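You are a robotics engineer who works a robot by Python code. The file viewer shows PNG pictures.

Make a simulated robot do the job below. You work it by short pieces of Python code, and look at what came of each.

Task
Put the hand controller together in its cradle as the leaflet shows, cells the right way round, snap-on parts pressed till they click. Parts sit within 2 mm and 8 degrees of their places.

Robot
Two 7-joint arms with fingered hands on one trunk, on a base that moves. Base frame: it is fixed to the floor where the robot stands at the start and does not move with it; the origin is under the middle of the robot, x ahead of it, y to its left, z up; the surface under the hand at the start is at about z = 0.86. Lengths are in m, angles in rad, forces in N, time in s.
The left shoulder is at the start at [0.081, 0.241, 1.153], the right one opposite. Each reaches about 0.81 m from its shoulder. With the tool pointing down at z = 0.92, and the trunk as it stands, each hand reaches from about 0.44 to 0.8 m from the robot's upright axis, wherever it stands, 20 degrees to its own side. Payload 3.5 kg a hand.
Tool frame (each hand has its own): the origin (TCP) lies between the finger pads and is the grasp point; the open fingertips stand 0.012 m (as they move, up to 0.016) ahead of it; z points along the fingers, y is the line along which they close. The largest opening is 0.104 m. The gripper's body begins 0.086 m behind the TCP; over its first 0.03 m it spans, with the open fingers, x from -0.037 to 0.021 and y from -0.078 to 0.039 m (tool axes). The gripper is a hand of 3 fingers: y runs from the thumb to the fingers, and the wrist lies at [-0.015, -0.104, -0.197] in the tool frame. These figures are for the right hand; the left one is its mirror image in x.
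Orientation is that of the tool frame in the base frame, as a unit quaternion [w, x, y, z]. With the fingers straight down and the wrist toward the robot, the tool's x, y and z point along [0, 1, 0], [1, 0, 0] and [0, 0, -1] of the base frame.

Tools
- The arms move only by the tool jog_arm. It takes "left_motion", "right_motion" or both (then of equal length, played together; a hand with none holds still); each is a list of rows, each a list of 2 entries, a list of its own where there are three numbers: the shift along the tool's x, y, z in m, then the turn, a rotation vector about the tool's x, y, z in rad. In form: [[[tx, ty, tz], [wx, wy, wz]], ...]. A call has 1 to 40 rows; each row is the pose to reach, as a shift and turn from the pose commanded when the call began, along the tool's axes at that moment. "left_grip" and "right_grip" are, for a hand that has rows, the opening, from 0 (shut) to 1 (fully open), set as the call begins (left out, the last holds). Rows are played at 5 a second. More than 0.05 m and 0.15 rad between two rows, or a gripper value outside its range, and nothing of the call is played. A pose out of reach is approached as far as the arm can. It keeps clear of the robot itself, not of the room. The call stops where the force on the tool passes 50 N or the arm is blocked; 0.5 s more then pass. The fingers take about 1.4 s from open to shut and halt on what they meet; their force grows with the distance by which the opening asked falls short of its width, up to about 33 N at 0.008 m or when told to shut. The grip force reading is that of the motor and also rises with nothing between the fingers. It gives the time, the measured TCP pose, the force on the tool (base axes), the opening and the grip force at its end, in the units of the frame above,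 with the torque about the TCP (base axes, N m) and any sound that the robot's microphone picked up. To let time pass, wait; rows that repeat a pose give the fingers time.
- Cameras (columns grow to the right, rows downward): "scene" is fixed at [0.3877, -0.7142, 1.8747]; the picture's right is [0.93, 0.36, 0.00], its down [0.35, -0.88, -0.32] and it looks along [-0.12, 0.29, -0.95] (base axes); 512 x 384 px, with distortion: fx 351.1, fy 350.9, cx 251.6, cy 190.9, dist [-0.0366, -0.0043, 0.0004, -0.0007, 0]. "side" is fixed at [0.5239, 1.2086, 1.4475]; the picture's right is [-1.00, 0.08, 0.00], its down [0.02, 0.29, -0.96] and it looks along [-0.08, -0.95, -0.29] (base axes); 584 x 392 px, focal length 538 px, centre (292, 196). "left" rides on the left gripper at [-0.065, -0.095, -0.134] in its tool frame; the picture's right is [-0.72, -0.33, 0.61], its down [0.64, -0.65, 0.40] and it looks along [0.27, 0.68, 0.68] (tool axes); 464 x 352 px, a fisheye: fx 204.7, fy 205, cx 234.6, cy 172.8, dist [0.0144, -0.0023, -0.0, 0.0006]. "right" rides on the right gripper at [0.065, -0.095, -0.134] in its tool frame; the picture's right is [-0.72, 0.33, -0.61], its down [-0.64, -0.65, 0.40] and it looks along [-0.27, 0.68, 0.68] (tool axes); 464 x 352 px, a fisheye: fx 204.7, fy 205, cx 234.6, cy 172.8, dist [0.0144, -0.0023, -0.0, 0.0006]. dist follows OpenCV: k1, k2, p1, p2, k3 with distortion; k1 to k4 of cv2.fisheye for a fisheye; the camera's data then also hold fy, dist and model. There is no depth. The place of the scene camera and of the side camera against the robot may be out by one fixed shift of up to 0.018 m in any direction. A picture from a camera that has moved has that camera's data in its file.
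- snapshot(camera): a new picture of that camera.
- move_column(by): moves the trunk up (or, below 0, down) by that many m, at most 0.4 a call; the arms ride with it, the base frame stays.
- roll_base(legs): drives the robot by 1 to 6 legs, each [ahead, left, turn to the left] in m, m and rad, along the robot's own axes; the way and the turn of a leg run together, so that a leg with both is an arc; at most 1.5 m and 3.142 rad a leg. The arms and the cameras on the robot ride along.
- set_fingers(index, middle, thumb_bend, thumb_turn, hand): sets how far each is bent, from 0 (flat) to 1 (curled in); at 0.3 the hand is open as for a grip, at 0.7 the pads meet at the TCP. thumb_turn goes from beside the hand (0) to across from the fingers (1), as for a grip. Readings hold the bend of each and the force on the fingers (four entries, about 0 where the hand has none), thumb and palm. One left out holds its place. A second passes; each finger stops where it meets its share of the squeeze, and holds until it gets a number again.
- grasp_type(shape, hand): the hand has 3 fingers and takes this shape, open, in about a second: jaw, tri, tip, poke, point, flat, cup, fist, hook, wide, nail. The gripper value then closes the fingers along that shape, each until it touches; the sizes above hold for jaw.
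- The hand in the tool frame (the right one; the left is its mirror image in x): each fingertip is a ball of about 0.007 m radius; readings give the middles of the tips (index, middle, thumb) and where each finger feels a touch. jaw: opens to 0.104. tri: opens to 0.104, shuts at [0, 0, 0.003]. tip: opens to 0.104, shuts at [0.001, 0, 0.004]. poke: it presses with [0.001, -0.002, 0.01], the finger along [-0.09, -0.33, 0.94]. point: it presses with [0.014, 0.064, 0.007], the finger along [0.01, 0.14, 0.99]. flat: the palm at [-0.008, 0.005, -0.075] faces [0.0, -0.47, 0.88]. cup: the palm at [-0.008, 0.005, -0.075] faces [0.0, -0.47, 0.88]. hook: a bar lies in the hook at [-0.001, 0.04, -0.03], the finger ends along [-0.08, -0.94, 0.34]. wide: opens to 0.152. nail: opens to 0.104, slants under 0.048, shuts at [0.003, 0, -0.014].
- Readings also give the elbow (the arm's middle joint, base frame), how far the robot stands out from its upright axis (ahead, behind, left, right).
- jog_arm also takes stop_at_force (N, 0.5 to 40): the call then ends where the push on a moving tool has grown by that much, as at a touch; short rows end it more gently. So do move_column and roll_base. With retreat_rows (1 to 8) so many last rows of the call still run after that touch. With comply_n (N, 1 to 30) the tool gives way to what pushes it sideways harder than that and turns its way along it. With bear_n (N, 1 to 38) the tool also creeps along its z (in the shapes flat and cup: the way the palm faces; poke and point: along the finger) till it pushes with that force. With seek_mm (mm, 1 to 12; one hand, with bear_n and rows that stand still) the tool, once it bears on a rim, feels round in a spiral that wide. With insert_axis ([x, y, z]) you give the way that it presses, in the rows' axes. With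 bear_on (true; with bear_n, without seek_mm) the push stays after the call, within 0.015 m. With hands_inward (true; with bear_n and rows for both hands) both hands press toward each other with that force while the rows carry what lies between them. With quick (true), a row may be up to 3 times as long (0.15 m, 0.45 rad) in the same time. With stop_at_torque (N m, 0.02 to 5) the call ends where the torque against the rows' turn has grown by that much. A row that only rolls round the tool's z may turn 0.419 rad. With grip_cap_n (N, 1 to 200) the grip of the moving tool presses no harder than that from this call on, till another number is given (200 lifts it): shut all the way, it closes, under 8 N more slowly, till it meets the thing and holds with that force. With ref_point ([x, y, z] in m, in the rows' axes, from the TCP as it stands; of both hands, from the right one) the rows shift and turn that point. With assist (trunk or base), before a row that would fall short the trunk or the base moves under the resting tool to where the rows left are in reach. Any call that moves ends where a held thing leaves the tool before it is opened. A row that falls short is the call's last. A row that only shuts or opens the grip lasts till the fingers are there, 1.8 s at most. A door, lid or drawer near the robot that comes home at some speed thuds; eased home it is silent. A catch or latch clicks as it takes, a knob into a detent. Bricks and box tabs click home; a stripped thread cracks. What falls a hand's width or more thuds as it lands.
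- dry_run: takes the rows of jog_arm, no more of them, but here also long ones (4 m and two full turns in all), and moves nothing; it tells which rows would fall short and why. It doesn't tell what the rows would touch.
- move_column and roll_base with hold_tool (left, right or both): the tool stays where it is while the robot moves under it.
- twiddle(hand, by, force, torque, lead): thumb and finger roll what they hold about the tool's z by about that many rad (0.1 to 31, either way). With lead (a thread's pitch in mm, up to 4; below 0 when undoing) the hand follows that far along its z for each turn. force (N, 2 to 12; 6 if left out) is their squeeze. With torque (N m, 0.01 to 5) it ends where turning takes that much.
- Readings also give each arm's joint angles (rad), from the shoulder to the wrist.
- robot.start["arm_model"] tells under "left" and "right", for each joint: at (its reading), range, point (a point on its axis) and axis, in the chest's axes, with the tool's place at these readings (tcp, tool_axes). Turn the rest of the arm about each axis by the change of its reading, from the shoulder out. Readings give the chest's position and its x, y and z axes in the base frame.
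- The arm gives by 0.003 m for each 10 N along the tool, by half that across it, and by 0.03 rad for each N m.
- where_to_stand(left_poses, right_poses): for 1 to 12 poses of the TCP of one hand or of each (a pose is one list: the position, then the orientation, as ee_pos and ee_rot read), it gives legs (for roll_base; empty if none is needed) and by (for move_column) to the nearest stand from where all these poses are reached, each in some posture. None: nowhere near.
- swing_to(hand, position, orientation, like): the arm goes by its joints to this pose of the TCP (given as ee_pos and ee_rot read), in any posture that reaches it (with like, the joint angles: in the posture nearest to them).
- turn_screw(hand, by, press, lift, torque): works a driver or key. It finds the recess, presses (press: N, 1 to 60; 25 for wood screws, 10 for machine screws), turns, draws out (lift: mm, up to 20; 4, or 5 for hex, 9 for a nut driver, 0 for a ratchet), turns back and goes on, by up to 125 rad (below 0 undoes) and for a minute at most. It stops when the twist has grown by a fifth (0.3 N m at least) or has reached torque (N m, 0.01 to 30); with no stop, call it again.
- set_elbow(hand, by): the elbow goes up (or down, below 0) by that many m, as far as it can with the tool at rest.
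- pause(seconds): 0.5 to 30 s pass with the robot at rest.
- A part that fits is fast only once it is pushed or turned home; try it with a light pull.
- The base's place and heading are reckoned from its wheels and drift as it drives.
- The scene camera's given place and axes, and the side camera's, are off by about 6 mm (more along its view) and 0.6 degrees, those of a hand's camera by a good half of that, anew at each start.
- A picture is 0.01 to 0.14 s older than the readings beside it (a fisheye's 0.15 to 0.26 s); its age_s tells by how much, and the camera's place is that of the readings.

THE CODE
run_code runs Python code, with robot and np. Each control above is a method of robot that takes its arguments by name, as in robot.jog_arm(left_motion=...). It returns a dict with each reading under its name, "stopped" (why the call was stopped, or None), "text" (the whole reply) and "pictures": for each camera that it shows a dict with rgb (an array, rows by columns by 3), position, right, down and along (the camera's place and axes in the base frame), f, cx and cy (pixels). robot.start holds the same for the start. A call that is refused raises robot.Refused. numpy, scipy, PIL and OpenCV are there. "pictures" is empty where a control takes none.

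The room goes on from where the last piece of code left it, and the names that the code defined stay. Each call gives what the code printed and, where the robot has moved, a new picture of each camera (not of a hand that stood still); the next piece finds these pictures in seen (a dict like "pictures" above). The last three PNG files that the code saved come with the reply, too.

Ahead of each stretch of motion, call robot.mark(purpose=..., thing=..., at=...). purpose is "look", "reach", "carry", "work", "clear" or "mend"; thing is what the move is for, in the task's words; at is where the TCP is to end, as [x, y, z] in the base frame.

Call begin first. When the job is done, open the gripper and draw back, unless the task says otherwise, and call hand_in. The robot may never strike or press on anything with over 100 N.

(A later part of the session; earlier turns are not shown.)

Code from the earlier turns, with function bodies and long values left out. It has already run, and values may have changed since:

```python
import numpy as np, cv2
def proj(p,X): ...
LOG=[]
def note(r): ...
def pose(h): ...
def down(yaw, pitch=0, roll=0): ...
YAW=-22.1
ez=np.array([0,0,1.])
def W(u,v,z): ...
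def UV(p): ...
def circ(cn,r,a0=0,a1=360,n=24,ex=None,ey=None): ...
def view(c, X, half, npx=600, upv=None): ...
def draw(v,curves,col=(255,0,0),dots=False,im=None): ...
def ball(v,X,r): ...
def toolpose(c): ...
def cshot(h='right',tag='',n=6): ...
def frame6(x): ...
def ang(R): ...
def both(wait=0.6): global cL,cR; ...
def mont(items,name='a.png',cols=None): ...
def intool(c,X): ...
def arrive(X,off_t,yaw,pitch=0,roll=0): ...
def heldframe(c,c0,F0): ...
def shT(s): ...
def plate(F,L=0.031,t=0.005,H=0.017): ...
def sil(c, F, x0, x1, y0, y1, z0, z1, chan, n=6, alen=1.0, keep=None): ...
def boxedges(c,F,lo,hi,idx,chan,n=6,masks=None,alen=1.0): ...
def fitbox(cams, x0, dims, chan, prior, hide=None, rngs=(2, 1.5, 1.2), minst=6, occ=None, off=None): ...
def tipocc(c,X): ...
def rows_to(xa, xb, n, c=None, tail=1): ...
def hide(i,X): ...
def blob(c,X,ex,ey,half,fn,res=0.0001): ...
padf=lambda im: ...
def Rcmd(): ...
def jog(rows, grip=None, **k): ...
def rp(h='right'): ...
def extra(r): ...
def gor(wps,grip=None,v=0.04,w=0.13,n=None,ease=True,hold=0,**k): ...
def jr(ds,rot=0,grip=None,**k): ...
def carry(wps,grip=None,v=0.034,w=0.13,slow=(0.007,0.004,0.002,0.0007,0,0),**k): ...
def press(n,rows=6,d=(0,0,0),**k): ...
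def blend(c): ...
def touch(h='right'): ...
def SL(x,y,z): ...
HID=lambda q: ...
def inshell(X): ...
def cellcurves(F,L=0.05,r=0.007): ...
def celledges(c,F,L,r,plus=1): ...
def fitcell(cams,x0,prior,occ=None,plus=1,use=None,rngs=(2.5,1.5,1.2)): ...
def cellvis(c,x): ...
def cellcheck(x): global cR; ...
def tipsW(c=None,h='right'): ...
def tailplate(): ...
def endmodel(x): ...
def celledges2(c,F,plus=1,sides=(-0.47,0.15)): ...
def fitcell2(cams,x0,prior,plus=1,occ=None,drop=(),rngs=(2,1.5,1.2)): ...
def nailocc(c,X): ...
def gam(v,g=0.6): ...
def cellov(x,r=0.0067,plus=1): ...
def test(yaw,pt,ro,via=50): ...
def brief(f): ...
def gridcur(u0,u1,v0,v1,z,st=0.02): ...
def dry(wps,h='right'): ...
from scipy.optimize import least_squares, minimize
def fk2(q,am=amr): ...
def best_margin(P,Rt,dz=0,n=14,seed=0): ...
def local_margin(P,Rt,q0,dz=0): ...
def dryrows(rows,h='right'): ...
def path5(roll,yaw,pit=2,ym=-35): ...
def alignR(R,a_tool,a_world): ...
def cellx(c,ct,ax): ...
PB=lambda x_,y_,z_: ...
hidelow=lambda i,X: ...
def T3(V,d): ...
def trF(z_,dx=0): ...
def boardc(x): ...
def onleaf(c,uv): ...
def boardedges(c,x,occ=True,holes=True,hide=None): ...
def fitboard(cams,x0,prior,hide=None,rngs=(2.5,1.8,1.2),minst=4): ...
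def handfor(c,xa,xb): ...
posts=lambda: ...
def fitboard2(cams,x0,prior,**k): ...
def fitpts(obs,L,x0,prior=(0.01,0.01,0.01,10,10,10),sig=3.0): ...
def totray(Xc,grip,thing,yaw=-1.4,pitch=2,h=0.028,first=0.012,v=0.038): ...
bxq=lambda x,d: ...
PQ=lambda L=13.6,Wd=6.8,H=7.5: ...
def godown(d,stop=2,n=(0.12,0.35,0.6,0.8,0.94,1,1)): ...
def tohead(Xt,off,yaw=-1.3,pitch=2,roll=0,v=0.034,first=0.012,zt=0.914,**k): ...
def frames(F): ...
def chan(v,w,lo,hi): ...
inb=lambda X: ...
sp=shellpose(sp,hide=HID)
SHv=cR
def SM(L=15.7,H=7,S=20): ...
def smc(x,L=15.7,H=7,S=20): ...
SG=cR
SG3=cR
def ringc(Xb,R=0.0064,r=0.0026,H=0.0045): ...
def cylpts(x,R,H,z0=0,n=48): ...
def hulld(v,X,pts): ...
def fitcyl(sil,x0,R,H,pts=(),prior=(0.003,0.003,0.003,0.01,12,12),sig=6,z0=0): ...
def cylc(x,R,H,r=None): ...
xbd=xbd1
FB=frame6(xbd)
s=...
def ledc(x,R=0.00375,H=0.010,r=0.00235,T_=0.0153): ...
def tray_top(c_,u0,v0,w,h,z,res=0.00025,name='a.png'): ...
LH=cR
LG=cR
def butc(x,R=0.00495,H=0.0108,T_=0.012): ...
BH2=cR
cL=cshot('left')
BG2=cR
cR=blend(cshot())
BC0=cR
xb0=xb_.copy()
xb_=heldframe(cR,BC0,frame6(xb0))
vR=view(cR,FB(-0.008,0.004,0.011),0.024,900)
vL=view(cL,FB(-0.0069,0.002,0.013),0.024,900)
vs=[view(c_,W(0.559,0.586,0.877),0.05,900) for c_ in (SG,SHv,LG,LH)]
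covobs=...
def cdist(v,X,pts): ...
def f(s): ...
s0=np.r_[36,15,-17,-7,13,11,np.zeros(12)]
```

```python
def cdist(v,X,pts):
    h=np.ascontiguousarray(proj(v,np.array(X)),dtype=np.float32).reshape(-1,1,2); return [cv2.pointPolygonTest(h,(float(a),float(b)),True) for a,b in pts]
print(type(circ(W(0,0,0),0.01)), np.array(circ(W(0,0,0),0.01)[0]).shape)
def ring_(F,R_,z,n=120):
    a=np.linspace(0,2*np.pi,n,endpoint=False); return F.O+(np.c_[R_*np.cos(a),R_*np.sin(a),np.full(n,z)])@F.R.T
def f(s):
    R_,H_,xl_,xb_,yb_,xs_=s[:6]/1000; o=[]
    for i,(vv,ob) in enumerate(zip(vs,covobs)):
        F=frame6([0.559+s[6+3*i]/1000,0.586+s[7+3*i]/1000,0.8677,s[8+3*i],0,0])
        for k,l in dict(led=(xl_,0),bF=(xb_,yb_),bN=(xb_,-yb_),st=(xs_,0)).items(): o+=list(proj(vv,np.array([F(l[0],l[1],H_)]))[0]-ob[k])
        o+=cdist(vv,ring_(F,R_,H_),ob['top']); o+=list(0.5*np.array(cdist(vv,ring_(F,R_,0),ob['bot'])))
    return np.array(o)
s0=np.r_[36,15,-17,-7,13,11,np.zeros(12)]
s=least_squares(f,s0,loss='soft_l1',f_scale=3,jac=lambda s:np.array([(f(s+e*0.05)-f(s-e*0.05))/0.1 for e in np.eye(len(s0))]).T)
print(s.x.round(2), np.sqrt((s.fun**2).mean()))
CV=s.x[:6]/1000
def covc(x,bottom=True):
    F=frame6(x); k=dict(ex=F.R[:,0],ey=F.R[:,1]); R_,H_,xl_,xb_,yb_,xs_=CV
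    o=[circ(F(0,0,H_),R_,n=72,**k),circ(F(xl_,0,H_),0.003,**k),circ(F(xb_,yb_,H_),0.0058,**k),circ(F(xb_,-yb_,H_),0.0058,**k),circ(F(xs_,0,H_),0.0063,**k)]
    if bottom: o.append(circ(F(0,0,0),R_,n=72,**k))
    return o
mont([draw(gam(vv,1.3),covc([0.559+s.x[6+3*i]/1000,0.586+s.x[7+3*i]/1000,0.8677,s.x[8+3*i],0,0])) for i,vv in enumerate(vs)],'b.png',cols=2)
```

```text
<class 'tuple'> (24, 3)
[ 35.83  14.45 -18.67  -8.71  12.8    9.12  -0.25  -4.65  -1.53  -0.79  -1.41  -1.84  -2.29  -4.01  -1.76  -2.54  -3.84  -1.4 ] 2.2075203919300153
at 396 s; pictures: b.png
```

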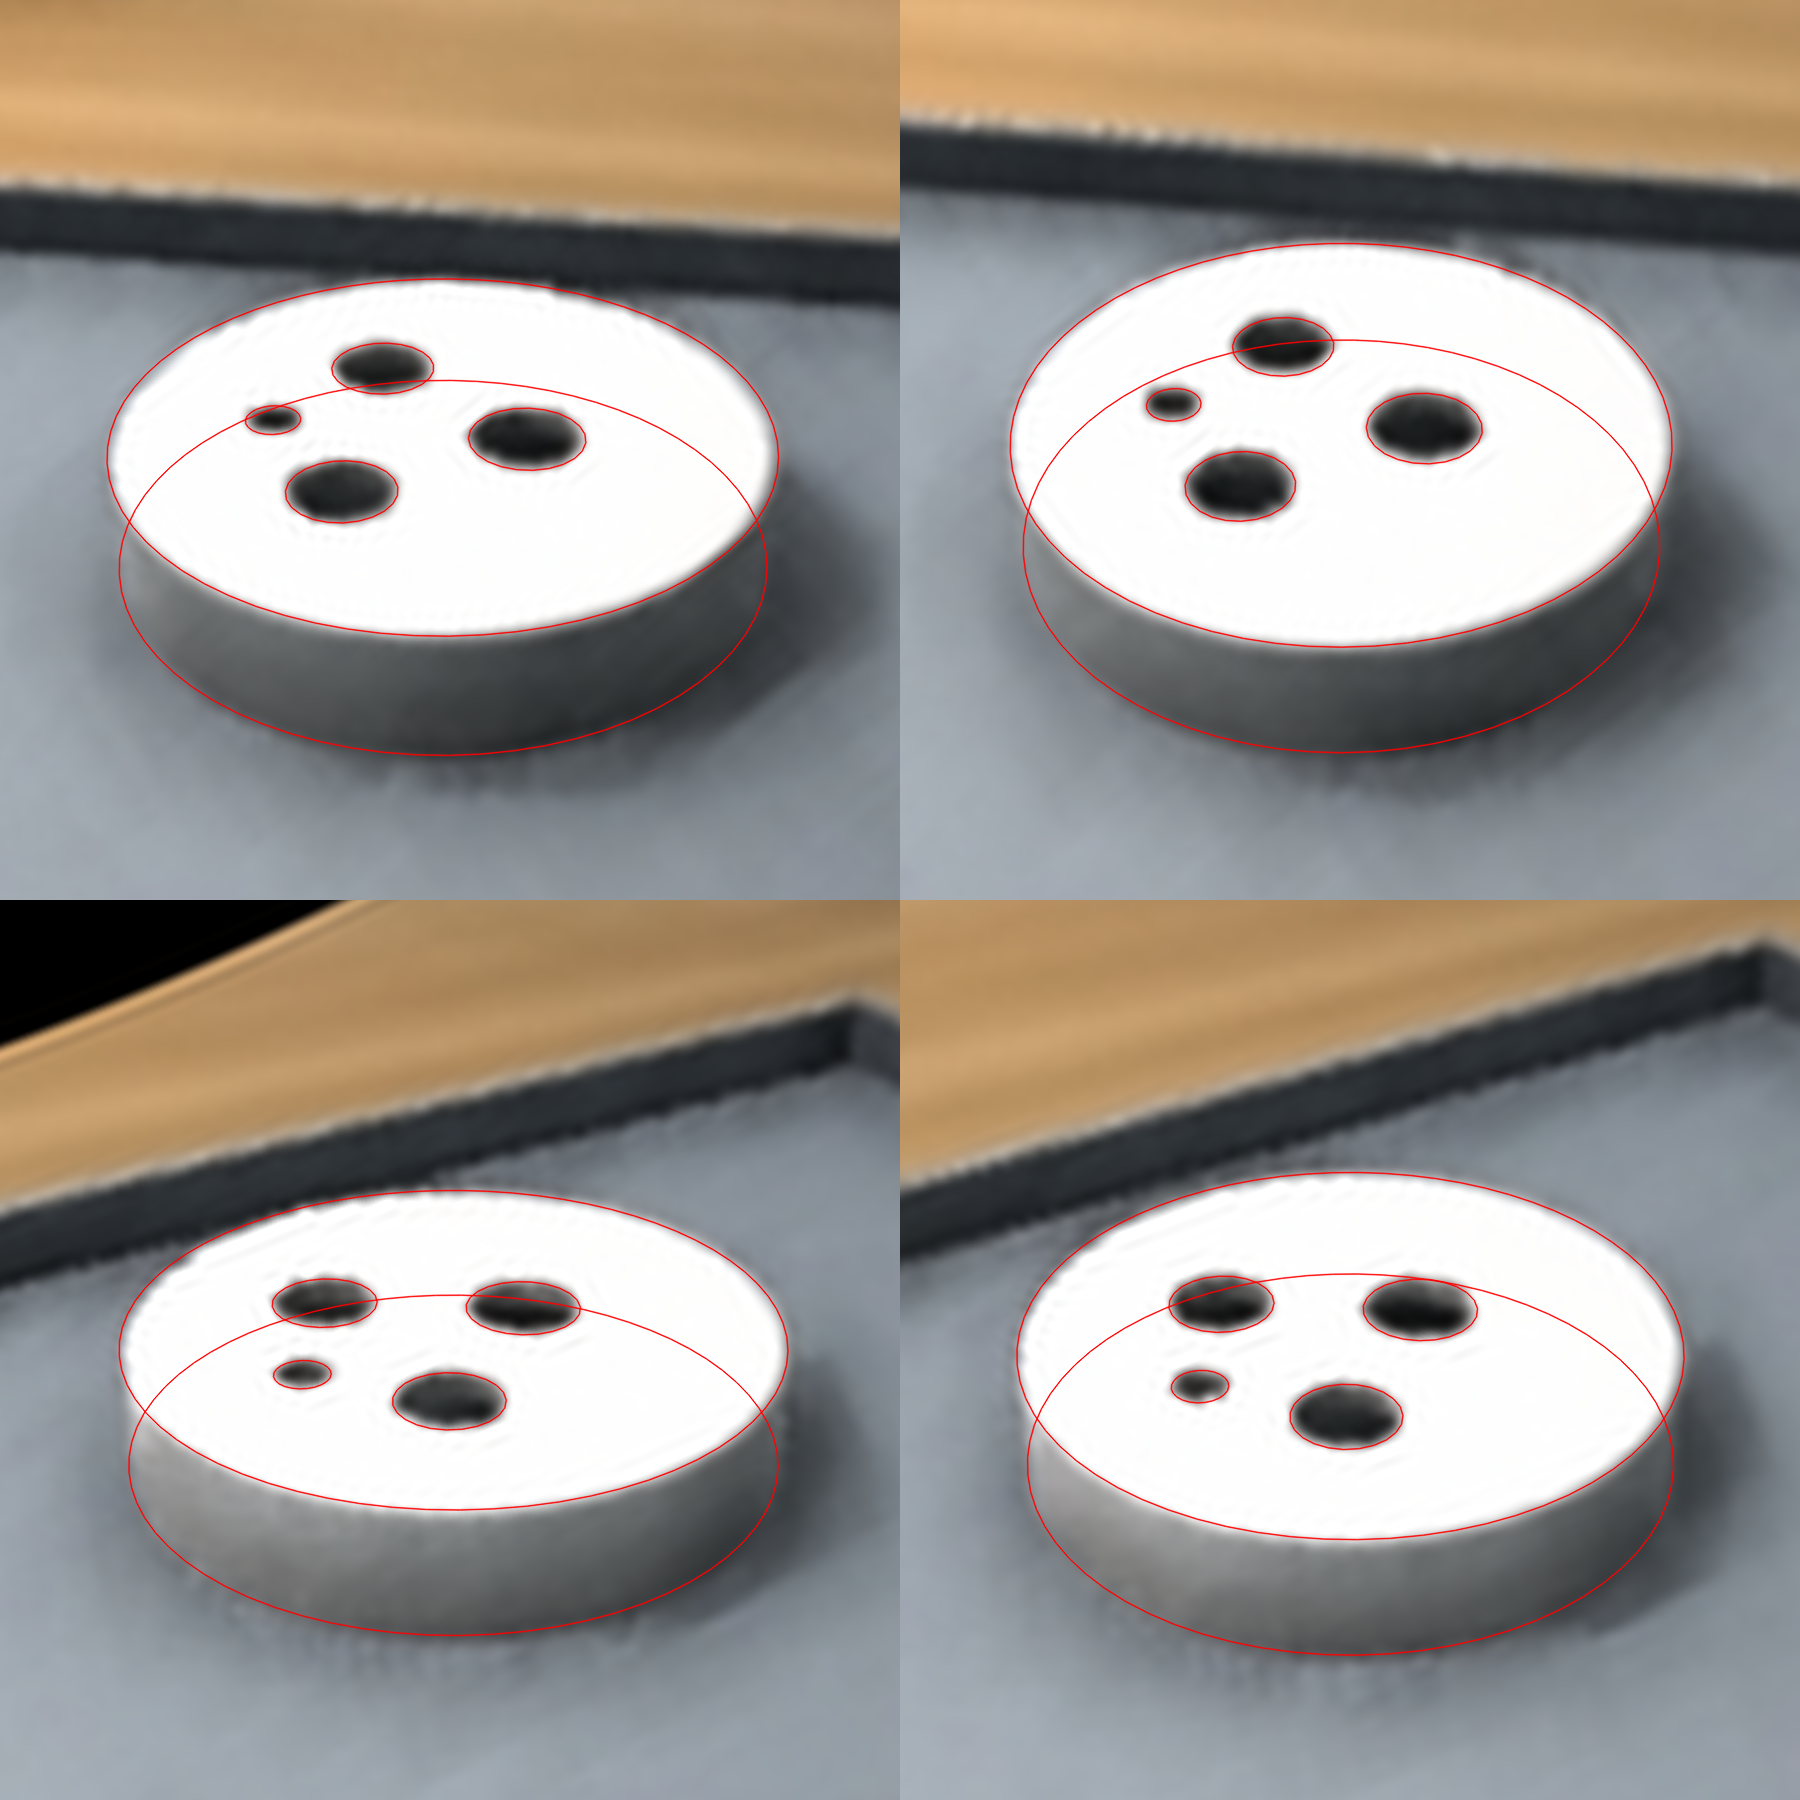

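```python
for l in LOG:
    if l.get('right_shape')!='nail' and l['right_opening']>0.03:
        t_=np.array(l['right_fingertips'])*1000
        print(l['t'],l['right_shape'],l['right_opening'],UV(np.array(l['right_ee_pos'])).round(4),t_[0].round(1),t_[1].round(1),t_[2].round(1),l['right_finger forces'][:5],np.round(l['right_wrist_force'],1))
a=tray_top(SG,0.56,0.60,0.22,0.16,0.8677); mont([a],'a.png')
XC=W(0.558,0.5825,0.8677)
for yw in (-1.6,-20):
    Ra=down(YAW+yw,0,0); print(dry([(pose('right')[0]+ez*0.03,pose('right')[1]),(W(0.30,0.475,0.93),Ra),(XC+ez*0.04,Ra),(XC+ez*0.011,Ra)]))
```

```text
1.9 jaw 0.1039 [0.4853 0.2991 1.078 ] [ 5.7 57.9  3.2] [-10.3  59.3   3.8] [ -0.1 -58.8   2.4] [0.1, 0.0, 0.0, 0.1, 0.1] [ 0.9  0.2 -0.3]
3.4 jaw 0.1039 [0.4857 0.3    1.1584] [ 5.7 57.9  3.2] [-10.3  59.3   3.8] [ -0.1 -58.8   2.4] [0.1, 0.0, 0.0, 0.0, 0.1] [ 0.3 -0.1 -0.1]
5.9 jaw 0.0748 [0.4689 0.468  0.9852] [ 5.9 42.8  4. ] [-11.8  44.2   3.4] [ -0.7 -44.5   3.8] [0.1, 0.0, 0.0, 0.0, 0.1] [-0.8  1.1 -0.4]
8.9 jaw 0.0748 [0.4688 0.4679 0.9854] [ 5.9 42.8  4. ] [-11.8  44.2   3.4] [ -0.7 -44.5   3.8] [0.0, 0.1, 0.1, 0.1, 0.1] [ 0.1 -0.2 -0.8]
12.5 jaw 0.0666 [0.4052 0.5895 0.9245] [ 5.1 39.7  4. ] [-11.4  39.6   4.2] [  0.3 -41.1   3.5] [0.1, 0.0, 0.0, 0.0, 0.1] [ 0.7 -0.3 -0.3]
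14.0 jaw 0.0481 [0.3991 0.6161 0.89  ] [ 6.3 31.2  4.5] [-11.1  30.8   4.2] [  0.1 -31.4   3.2] [0.0, 0.0, 0.0, 0.0, 0.0] [-0.3  1.3 -0.6]
15.7 jaw 0.0483 [0.4001 0.6153 0.8816] [ 6.3 31.2  4.5] [-11.1  30.8   4.2] [  0.1 -31.4   3.2] [0.0, 0.8, 0.0, 0.0, 0.1] [-1.  -0.2  0.4]
17.2 jaw 0.0483 [0.3983 0.6148 0.8802] [ 6.3 31.2  4.5] [-11.1  30.8   4.2] [  0.1 -31.4   3.2] [0.0, 0.8, 0.0, 0.0, 0.0] [-0.8  0.2  0.9]
18.8 jaw 0.0492 [0.3994 0.6101 0.8769] [ 6.3 31.2  4.5] [-10.7  31.    2.7] [  0.1 -31.4   3.2] [0.3, 0.5, 0.0, 0.0, 0.0] [0.6 1.1 1.1]
20.2 jaw 0.036 [0.3995 0.6104 0.8772] [ 5.5 25.1  4. ] [-11.2  26.    5.1] [  0.3 -26.8   2.8] [7.7, 4.8, 0.0, 0.0, 11.3] [ 0.6 -0.4  0.8]
24.3 jaw 0.0358 [0.0506 0.471  0.8956] [ 5.5 25.1  4. ] [-11.   25.1   4.3] [  0.7 -26.5   3.5] [7.0, 3.9, 0.1, 0.1, 11.0] [ 0.4 -1.4  0.1]
25.5 jaw 0.0346 [0.0474 0.4716 0.8913] [ 5.5 25.1  4. ] [-10.2  24.6   4.2] [ -0.1 -27.3   2.8] [7.5, 4.1, 0.1, 0.1, 11.3] [ 0.1 -0.8  0.7]
26.1 jaw 0.0346 [0.0493 0.4707 0.8895] [ 5.5 25.1  4. ] [-9.7 25.9  4. ] [ -0.1 -27.3   2.8] [7.5, 4.0, 0.1, 0.0, 11.4] [-0.2 -0.1 -0.7]
26.6 jaw 0.0346 [0.0494 0.4709 0.8896] [ 5.5 25.1  4. ] [-9.7 25.9  4. ] [ -0.1 -27.3   2.8] [7.4, 4.0, 0.1, 0.0, 11.4] [-0.5  0.1 -1.4]
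28.2 jaw 0.0359 [0.0487 0.4698 0.8854] [ 5.5 25.1  4. ] [-9.7 25.9  4. ] [  0.7 -26.9   3.4] [7.6, 5.2, 0.1, 0.1, 11.4] [ 1.1 -0.8  0.2]
30.2 jaw 0.0487 [0.0487 0.4698 0.8854] [ 5.9 31.3  4.3] [-10.9  34.1   4.5] [  0.3 -28.8   3.5] [0.0, 0.0, 0.0, 0.0, 0.1] [ 0.3  1.2 -0.9]
32.0 jaw 0.0513 [0.1645 0.4844 0.9256] [ 6.5 32.6  4.2] [-10.7  33.6   4.2] [ -0.1 -34.2   3.5] [0.0, 0.0, 0.1, 0.0, 0.0] [-1.   0.3  0.9]
32.9 tip 0.0919 [0.1642 0.4842 0.9257] [ 0.6 57.7  2.2] [ -9.5  -4.3 -43. ] [  0.8 -57.5   1.7] [0.1, 0.0, 0.0, 0.1, 0.0] [-0.6  0.  -0.5]
76.3 tip 0.0405 [0.6191 0.5853 0.9028] [ 0.3 27.5  4.7] [ -8.   -4.4 -48.3] [  0.  -29.4   3. ] [0.0, 0.0, 0.0, 0.1, 0.0] [-0.2 -0.7  0.4]
77.8 tip 0.0405 [0.6202 0.5855 0.8869] [ 0.3 27.5  4.7] [ -8.   -4.4 -48.3] [  0.  -29.4   3. ] [0.1, 0.1, 0.0, 0.0, 0.0] [ 0.4  0.3 -0.1]
91.8 tip 0.0406 [0.0388 0.4667 0.898 ] [-0.1 27.4  3.4] [ -8.9  -4.2 -47.4] [  0.2 -27.8   3.5] [0.0, 0.0, 0.1, 0.0, 0.0] [ 0.6 -0.1  0.1]
93.9 tip 0.0403 [0.1733 0.4847 0.9233] [-0.1 27.4  3.4] [ -8.9  -4.2 -47.4] [  0.2 -27.8   3.5] [0.0, 0.0, 0.0, 0.0, 0.0] [ 0.  -0.2 -0.4]
98.2 tip 0.0403 [0.647  0.5828 0.9027] [-0.1 27.4  3.4] [ -8.9  -4.2 -47.4] [  0.2 -27.8   3.5] [0.0, 0.0, 0.0, 0.1, 0.0] [-0.1 -0.4  0.6]
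99.6 tip 0.0403 [0.649  0.5852 0.8831] [-0.1 27.4  3.4] [ -8.9  -4.2 -47.4] [  0.2 -27.8   3.5] [0.1, 0.0, 0.0, 0.0, 0.0] [0.4 0.4 0.1]
111.8 tip 0.0381 [-0.0177  0.4702  0.8955] [ 0.  25.6  4.9] [ -9.3  -4.6 -47.3] [ -0.6 -27.    3. ] [0.0, 0.0, 0.0, 0.0, 0.0] [ 0.1 -0.5 -0.4]
113.9 tip 0.0381 [0.1289 0.4751 0.9251] [ 0.  25.6  4.9] [ -9.3  -4.6 -47.3] [ -0.6 -27.    3. ] [0.0, 0.1, 0.1, 0.1, 0.1] [ 0.1 -0.4  0.4]
114.8 jaw 0.0935 [0.1297 0.4753 0.9256] [ 5.7 55.3  3.5] [-11.5  52.4   4.6] [  0.1 -58.7   1.6] [0.0, 0.0, 0.1, 0.1, 0.0] [-1.   0.5 -0.2]
(4, 'every row is in reach')
(4, 'every row is in reach')
at 396 s; pictures: scene, side, a.png
```

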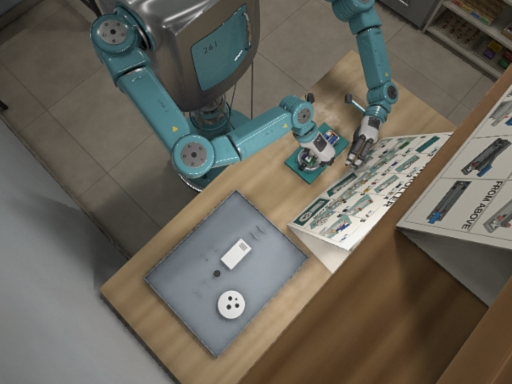

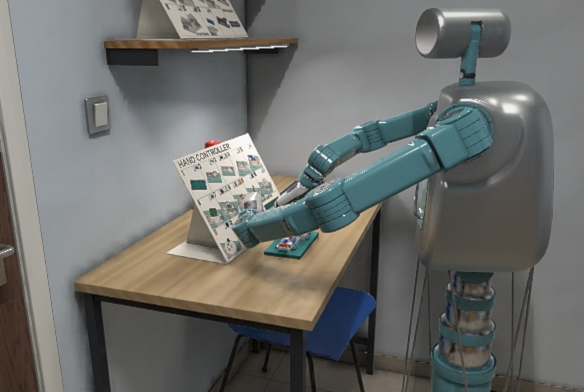

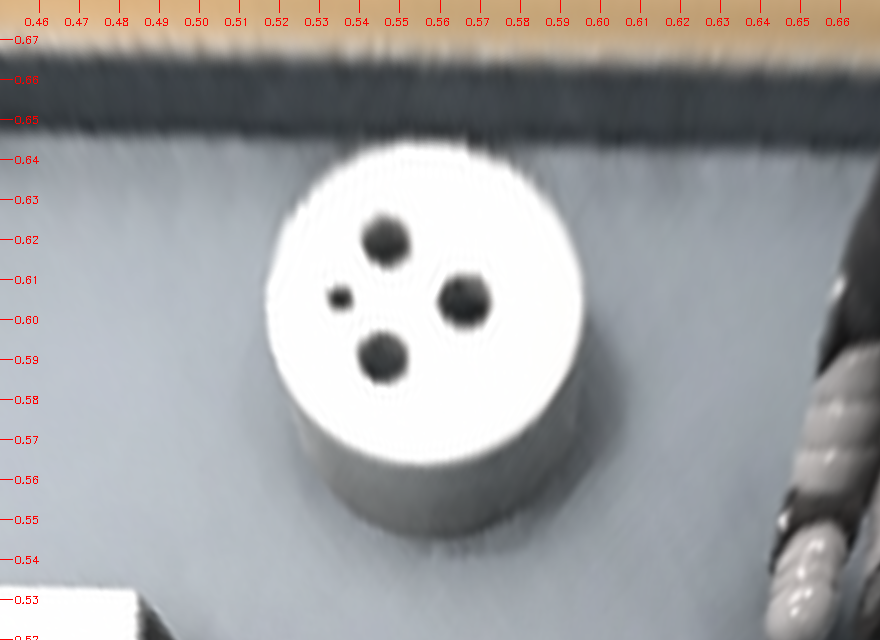

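```python
robot.mark(purpose='clear',thing='black button',at=[float(a) for a in pose('right')[0]+ez*0.018])
r=jr([(0,0,0.003),(0,0,0.0055),(0,0,0.01),(0,0,0.016)],grip=0.15)
p0,R0=pose('right'); u0=UV(p0); Ra=down(YAW-1.6,0,0)
robot.mark(purpose='reach',thing='round top cover',at=[float(a) for a in W(0.558,0.581,0.879)])
r=carry([(W(u0[0]+0.015,u0[1]-0.001,0.917),R0),(W(0.29,0.478,0.922),down(YAW+2,-2,0)),(W(0.47,0.548,0.92),Ra),(W(0.5565,0.5805,0.912),Ra)],0.8,v=0.04)
r=note(robot.grasp_type(shape='jaw',hand='right')); rp()
cR=blend(cshot()); CH1=cR
tw=tipsW(cR); print([UV(t).round(4) for t in tw]); p_,R_=toolpose(cR); print(UV(p_))
v=view(cR,W(0.558,0.5825,0.882),0.065,1000)
cL=cshot('left')
mont([draw(gam(v,1.2),covc([0.558,0.5825,0.8677,-1.6,0,0])),gam(view(cL,FB(-0.008,0.0,0.009),0.025,900),0.7)],'a.png',cols=2)
```

```text
t 396.8 uvz [0.0884 0.4837 0.9065] ang [ 6.1  0.7 -4.8] F [-0.4 -0.6  0.8] open 0.0154 ff 0.0 0.1 0.1 
t 401.2 uvz [0.5561 0.582  0.9112] ang [-1.2  0.1 -0.2] F [ 0.6  0.3 -0.1] open 0.0805 ff 0.1 0.0 0.2 
t 402.1 uvz [0.5562 0.5819 0.9112] ang [-1.2  0.1 -0.2] F [ 0.5 -0.5  0.7] open 0.0976 ff 0.1 0.0 0.1 
[array([0.5522, 0.6405, 0.9099]), array([0.5695, 0.633 , 0.9082]), array([0.5564, 0.5223, 0.9115])]
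[0.5569 0.5811 0.911 ]
at 402 s; pictures: scene, right, side, a.png
```

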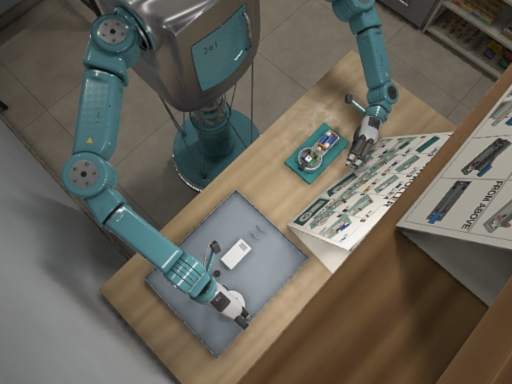

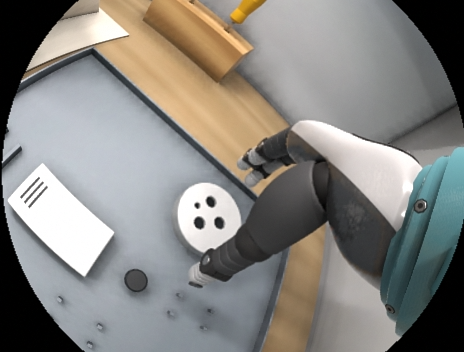

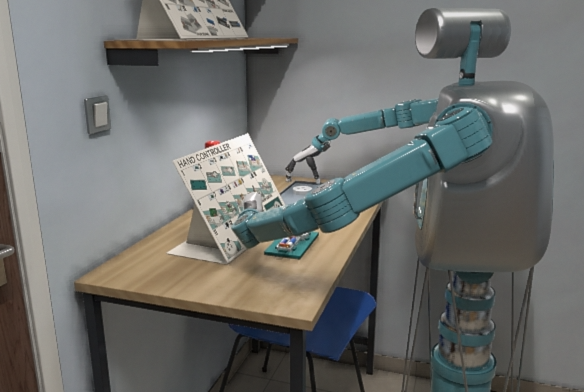

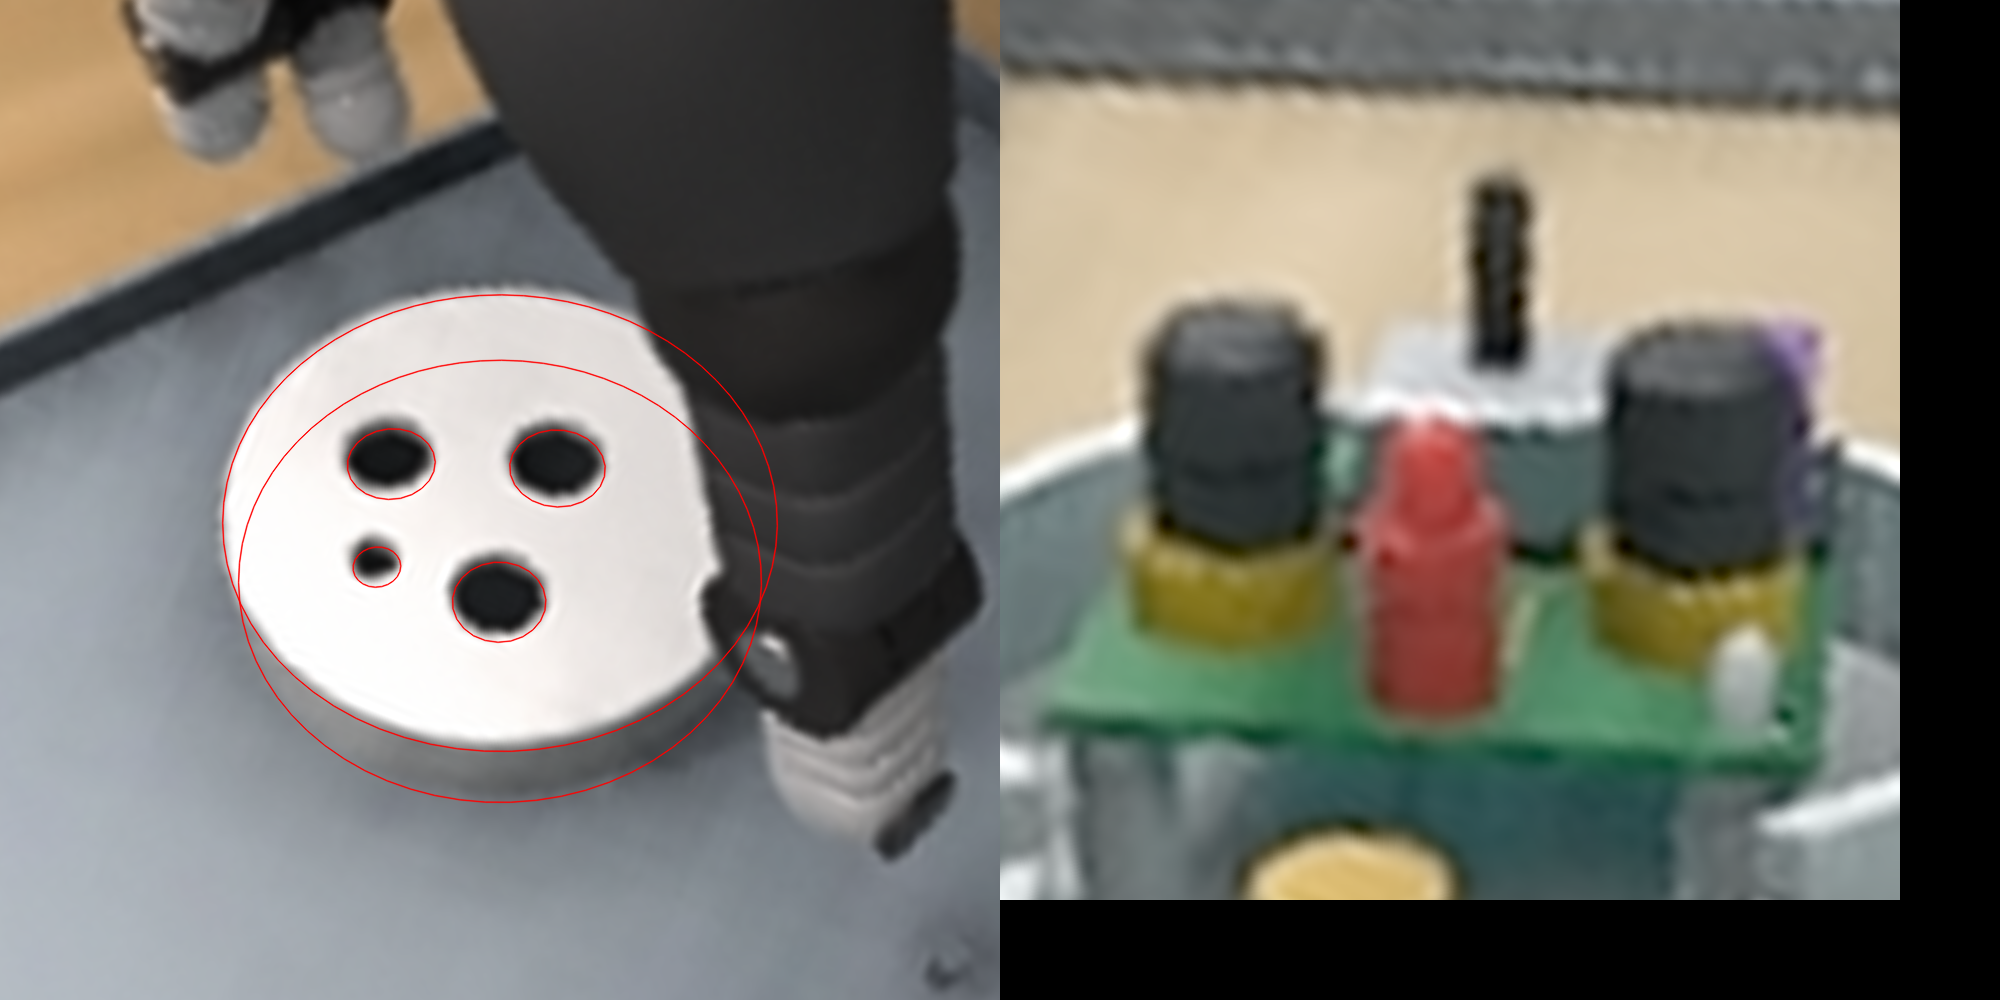

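```python
def CP():
    R_,H_,xl_,xb_,yb_,xs_=CV*1000
    return dict(led=(xl_,0,H_),bF=(xb_,yb_,H_),bN=(xb_,-yb_,H_),st=(xs_,0,H_))
xc=fitpts([(v,dict(led=(376,560),bF=(388,457),bN=(498,595),st=(555,460)))],CP(),[0.558,0.5825,0.8677,-1.6,0,0],prior=(0.01,0.01,0.0001,5,0.2,0.2),sig=2)
um=UV(p_); d=[xc[0]-0.0015-um[0],xc[1]+0.0003-um[1],0.8785-um[2]]; print(np.round(d,4))
rows=[(d[0]*min(1,a*1.6),d[1]*min(1,a*1.6),d[2]*a) for a in (0.08,0.22,0.4,0.58,0.74,0.88,0.97,1,1)]
r=jr(rows,grip=0.82,stop_at_force=2.5)
touch()
cR=blend(cshot()); CG1=cR
tw=tipsW(cR); print([UV(t).round(4) for t in tw]); p_,R_=toolpose(cR); print(UV(p_))
v=view(cR,W(xc[0],xc[1],0.88),0.055,1000)
mont([draw(gam(v,1.2),covc(xc)+[ball(v,t,0.007) for t in tw])],'a.png')
```

```text
pts fit [ 0.5584  0.5835  0.8677 -1.0544 -0.0021  0.0148] res [0, 0, 1, 0, 0, -1, 0, 0]
[-0.      0.0027 -0.0325]
t 404.2 uvz [0.5565 0.585  0.8795] ang [-1.2  0.1 -0.2] F [-0.4  0.2 -0.7] open 0.0853 ff 0.0 0.0 0.0 
   touch None tips [0.0052, 0.0506, 0.004] [-0.0004, -0.0513, 0.0027] [-0.011, 0.0502, 0.0047]
[array([0.551 , 0.6356, 0.8768]), array([0.5672, 0.6349, 0.8761]), array([0.5545, 0.5336, 0.8785])]
[0.5551 0.5849 0.879 ]
at 404 s; pictures: scene, right, side, a.png
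```

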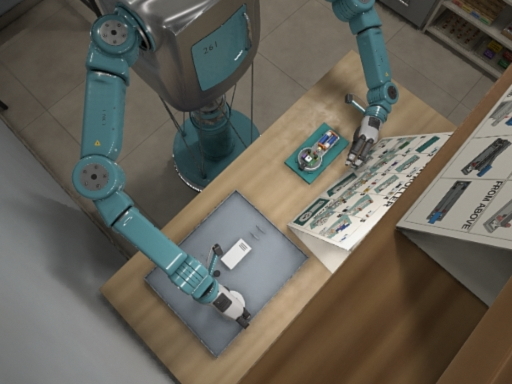

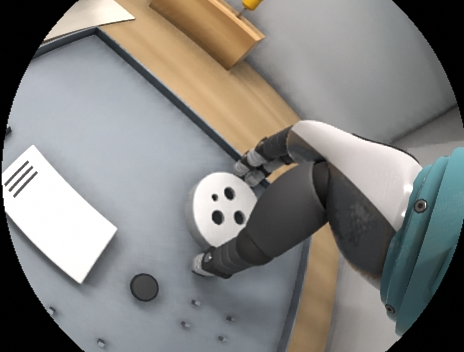

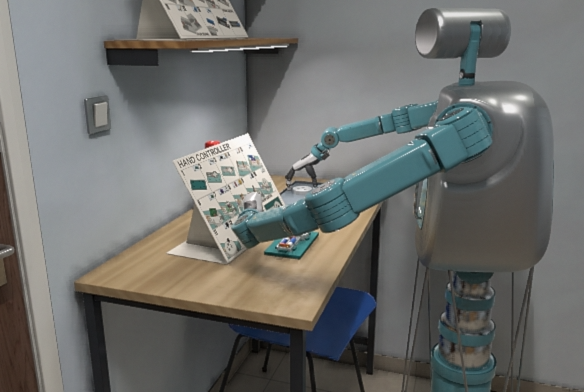

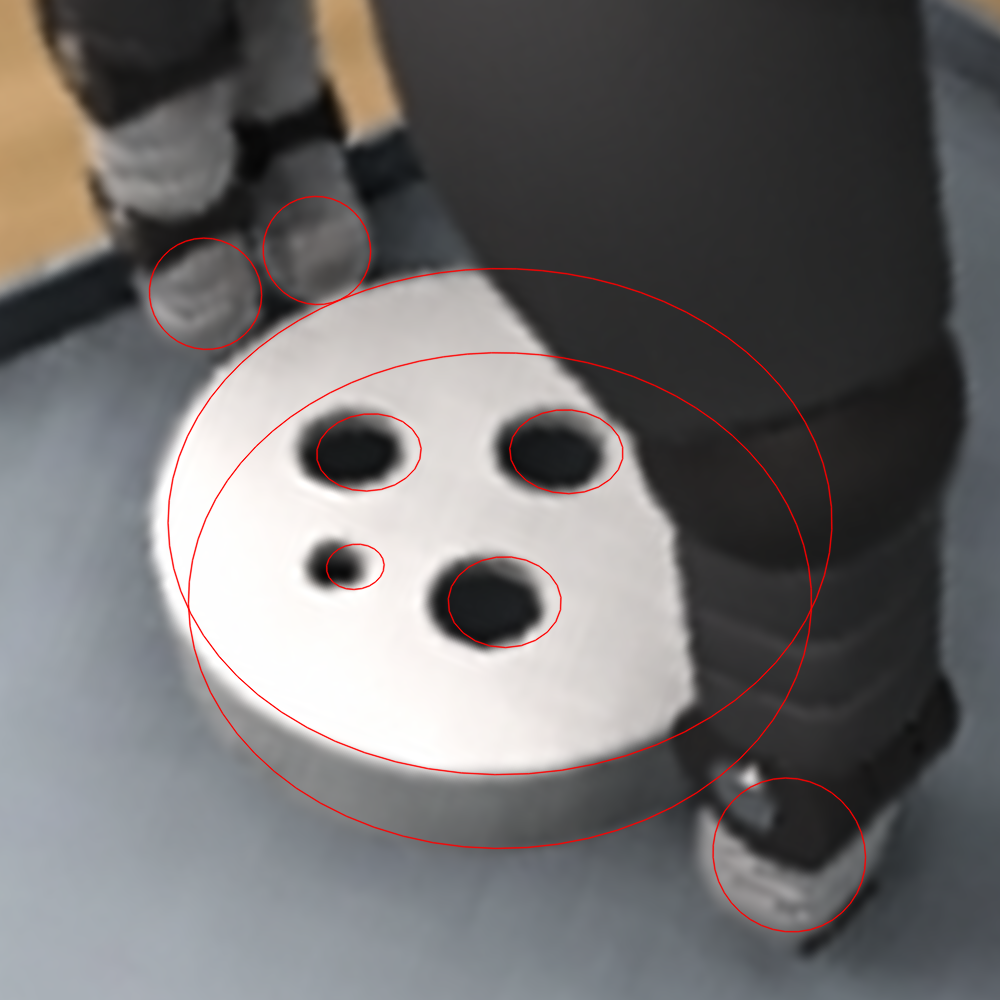

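```python
r=jr([(0,0,-0.0018),(0,0,-0.002),(0,0,-0.002),(0,0,-0.002),(0,0,-0.002)],grip=0.6,grip_cap_n=10)
touch()
cR=blend(cshot()); CG2=cR
tw=tipsW(cR); print([UV(t).round(4) for t in tw]); p_,R_=toolpose(cR); print(UV(p_))
v=view(cR,W(xc[0],xc[1],0.88),0.055,1000)
mont([gam(v,1.2)],'a.png')
```

```text
t 405.7 uvz [0.5558 0.5846 0.8773] ang [-1.2  0.1 -0.2] F [-0.5 -0.5 -0.6] open 0.065 ff 5.1 3.8 9.0 
   touch [[0.0054, 0.0364, 0.0039], [-0.0093, 0.0361, 0.0037], [-0.0008, -0.0344, 0.0027]] tips [0.0063, 0.0412, 0.004] [0.0001, -0.0405, 0.0034] [-0.0104, 0.0407, 0.0038]
[array([0.551 , 0.6255, 0.8749]), array([0.5677, 0.6247, 0.8751]), array([0.5555, 0.5437, 0.8759])]
[0.5565 0.5842 0.8771]
at 406 s; pictures: scene, right, side, a.png
```

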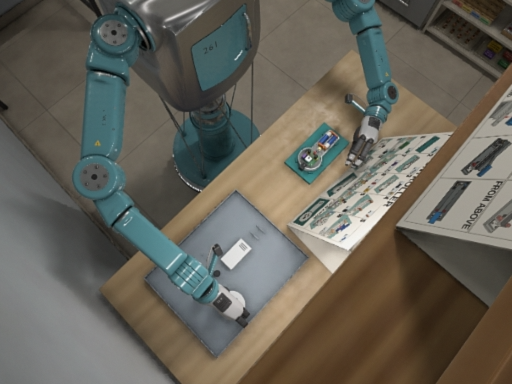

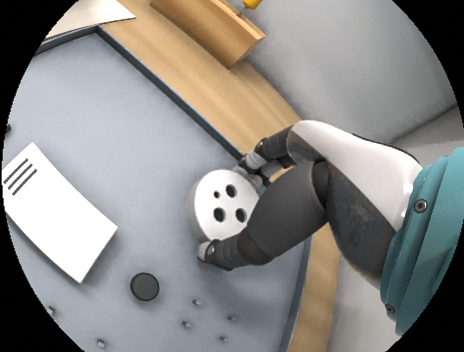

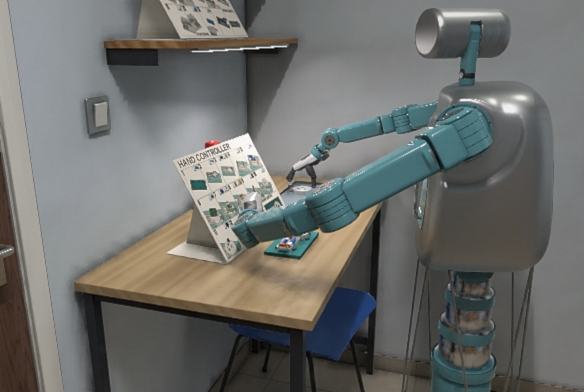

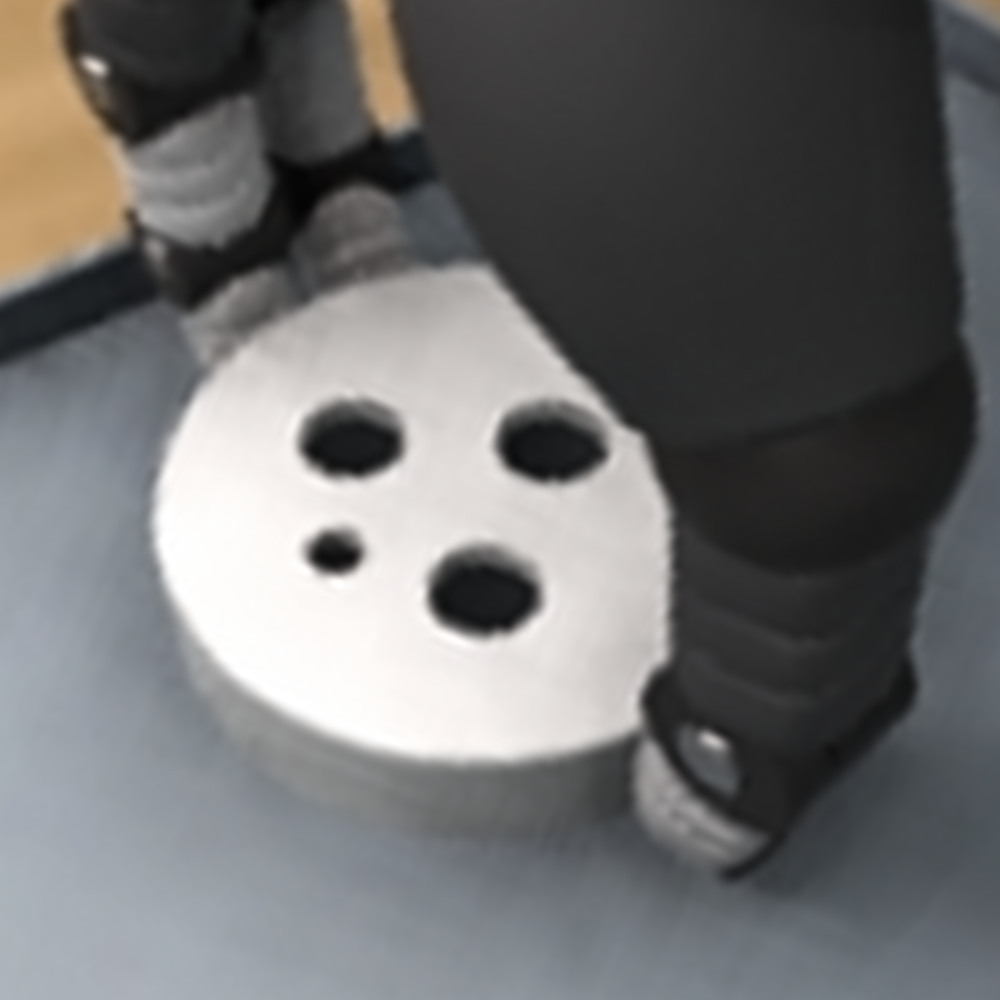

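```python
xc2=fitpts([(v,dict(led=(335,551),bF=(352,438),bN=(485,590),st=(552,441)))],CP(),xc,prior=(0.01,0.01,0.0001,5,0.2,0.2),sig=2)
offc=intool(CG2,W(*xc2[:3])); print(offc, ang(toolpose(CG2)[1]))
print(sp, UV(SL(0,0,14.9)), UV(FB(0.00185,0,0)), xbd)
Xt=FB(0.00185,0,0); Xt[2]=0.8885+0.0125
yw=ang(toolpose(CG2)[1])[0]+(-1.2-xc2[3]); print(yw)
pa,Ra=arrive(Xt,offc,yw,0,0); ua=UV(pa); print(ua)
p0,R0=pose('right'); u0=UV(p0)
robot.mark(purpose='carry',thing='round top cover',at=[float(a) for a in pa-ez*0.0125])
wps=[(W(u0[0]-0.003,u0[1]-0.002,0.897),R0),(W(u0[0]-0.05,u0[1]-0.025,0.922),R0),(W(0.32,0.468,0.930),Ra),(W(ua[0]+0.06,ua[1]-0.002,0.931),Ra),(W(ua[0]+0.008,ua[1],0.926),Ra),(pa,Ra)]
r=carry(wps,v=0.03)
touch(); both(0)
xh=heldframe(cR,CG2,frame6(xc2)); print(xh)
vR=view(cR,W(xh[0],xh[1],xh[2]+0.006),0.05,1000); vL=view(cL,W(xh[0],xh[1],xh[2]+0.002),0.05,1000)
mont([gam(vR,1.1),gam(vL,1.0)],'a.png',cols=2)
```

```text
pts fit [ 0.5579  0.5858  0.8677 -1.6858  0.0048  0.0457] res [1, 1, 2, 1, -2, -2, -2, 0]
[-0.0014  0.0017  0.0094] [-1.1806  0.0462 -0.3303]
[-0.001   0.0007  0.0485] [0.094  0.4704 0.8885] [0.0943 0.4702 0.8901] [ 0.0925  0.4702  0.8901 -1.5152 -0.3699 -0.2763]
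-0.6947721423509459
[0.0929 0.4685 0.9104]
t 411.2 uvz [0.0946 0.4668 0.9108] ang [-0.7 -0.3 -0.1] F [-0.6  0.4  0. ] open 0.0658 ff 5.8 3.8 9.1 
   touch [[0.0054, 0.0352, 0.0043], [-0.0096, 0.0351, 0.0043], [-0.0011, -0.0351, 0.0016]] tips [0.0061, 0.0402, 0.0041] [0.0001, -0.0405, 0.0034] [-0.0112, 0.0406, 0.0045]
reg n 46 rms px 0.09 d [-0.3 -0.3  0.7 -0.8  0.2  0.3] tcp [0.0948 0.4678 0.9099]
   reg ang [-0.92 -0.45  0.01] cam [0.0949 0.4673 0.9105]
[ 0.0961  0.4695  0.9006 -1.4325  0.5035  0.3833]
at 411 s; pictures: scene, right, side, a.png
```

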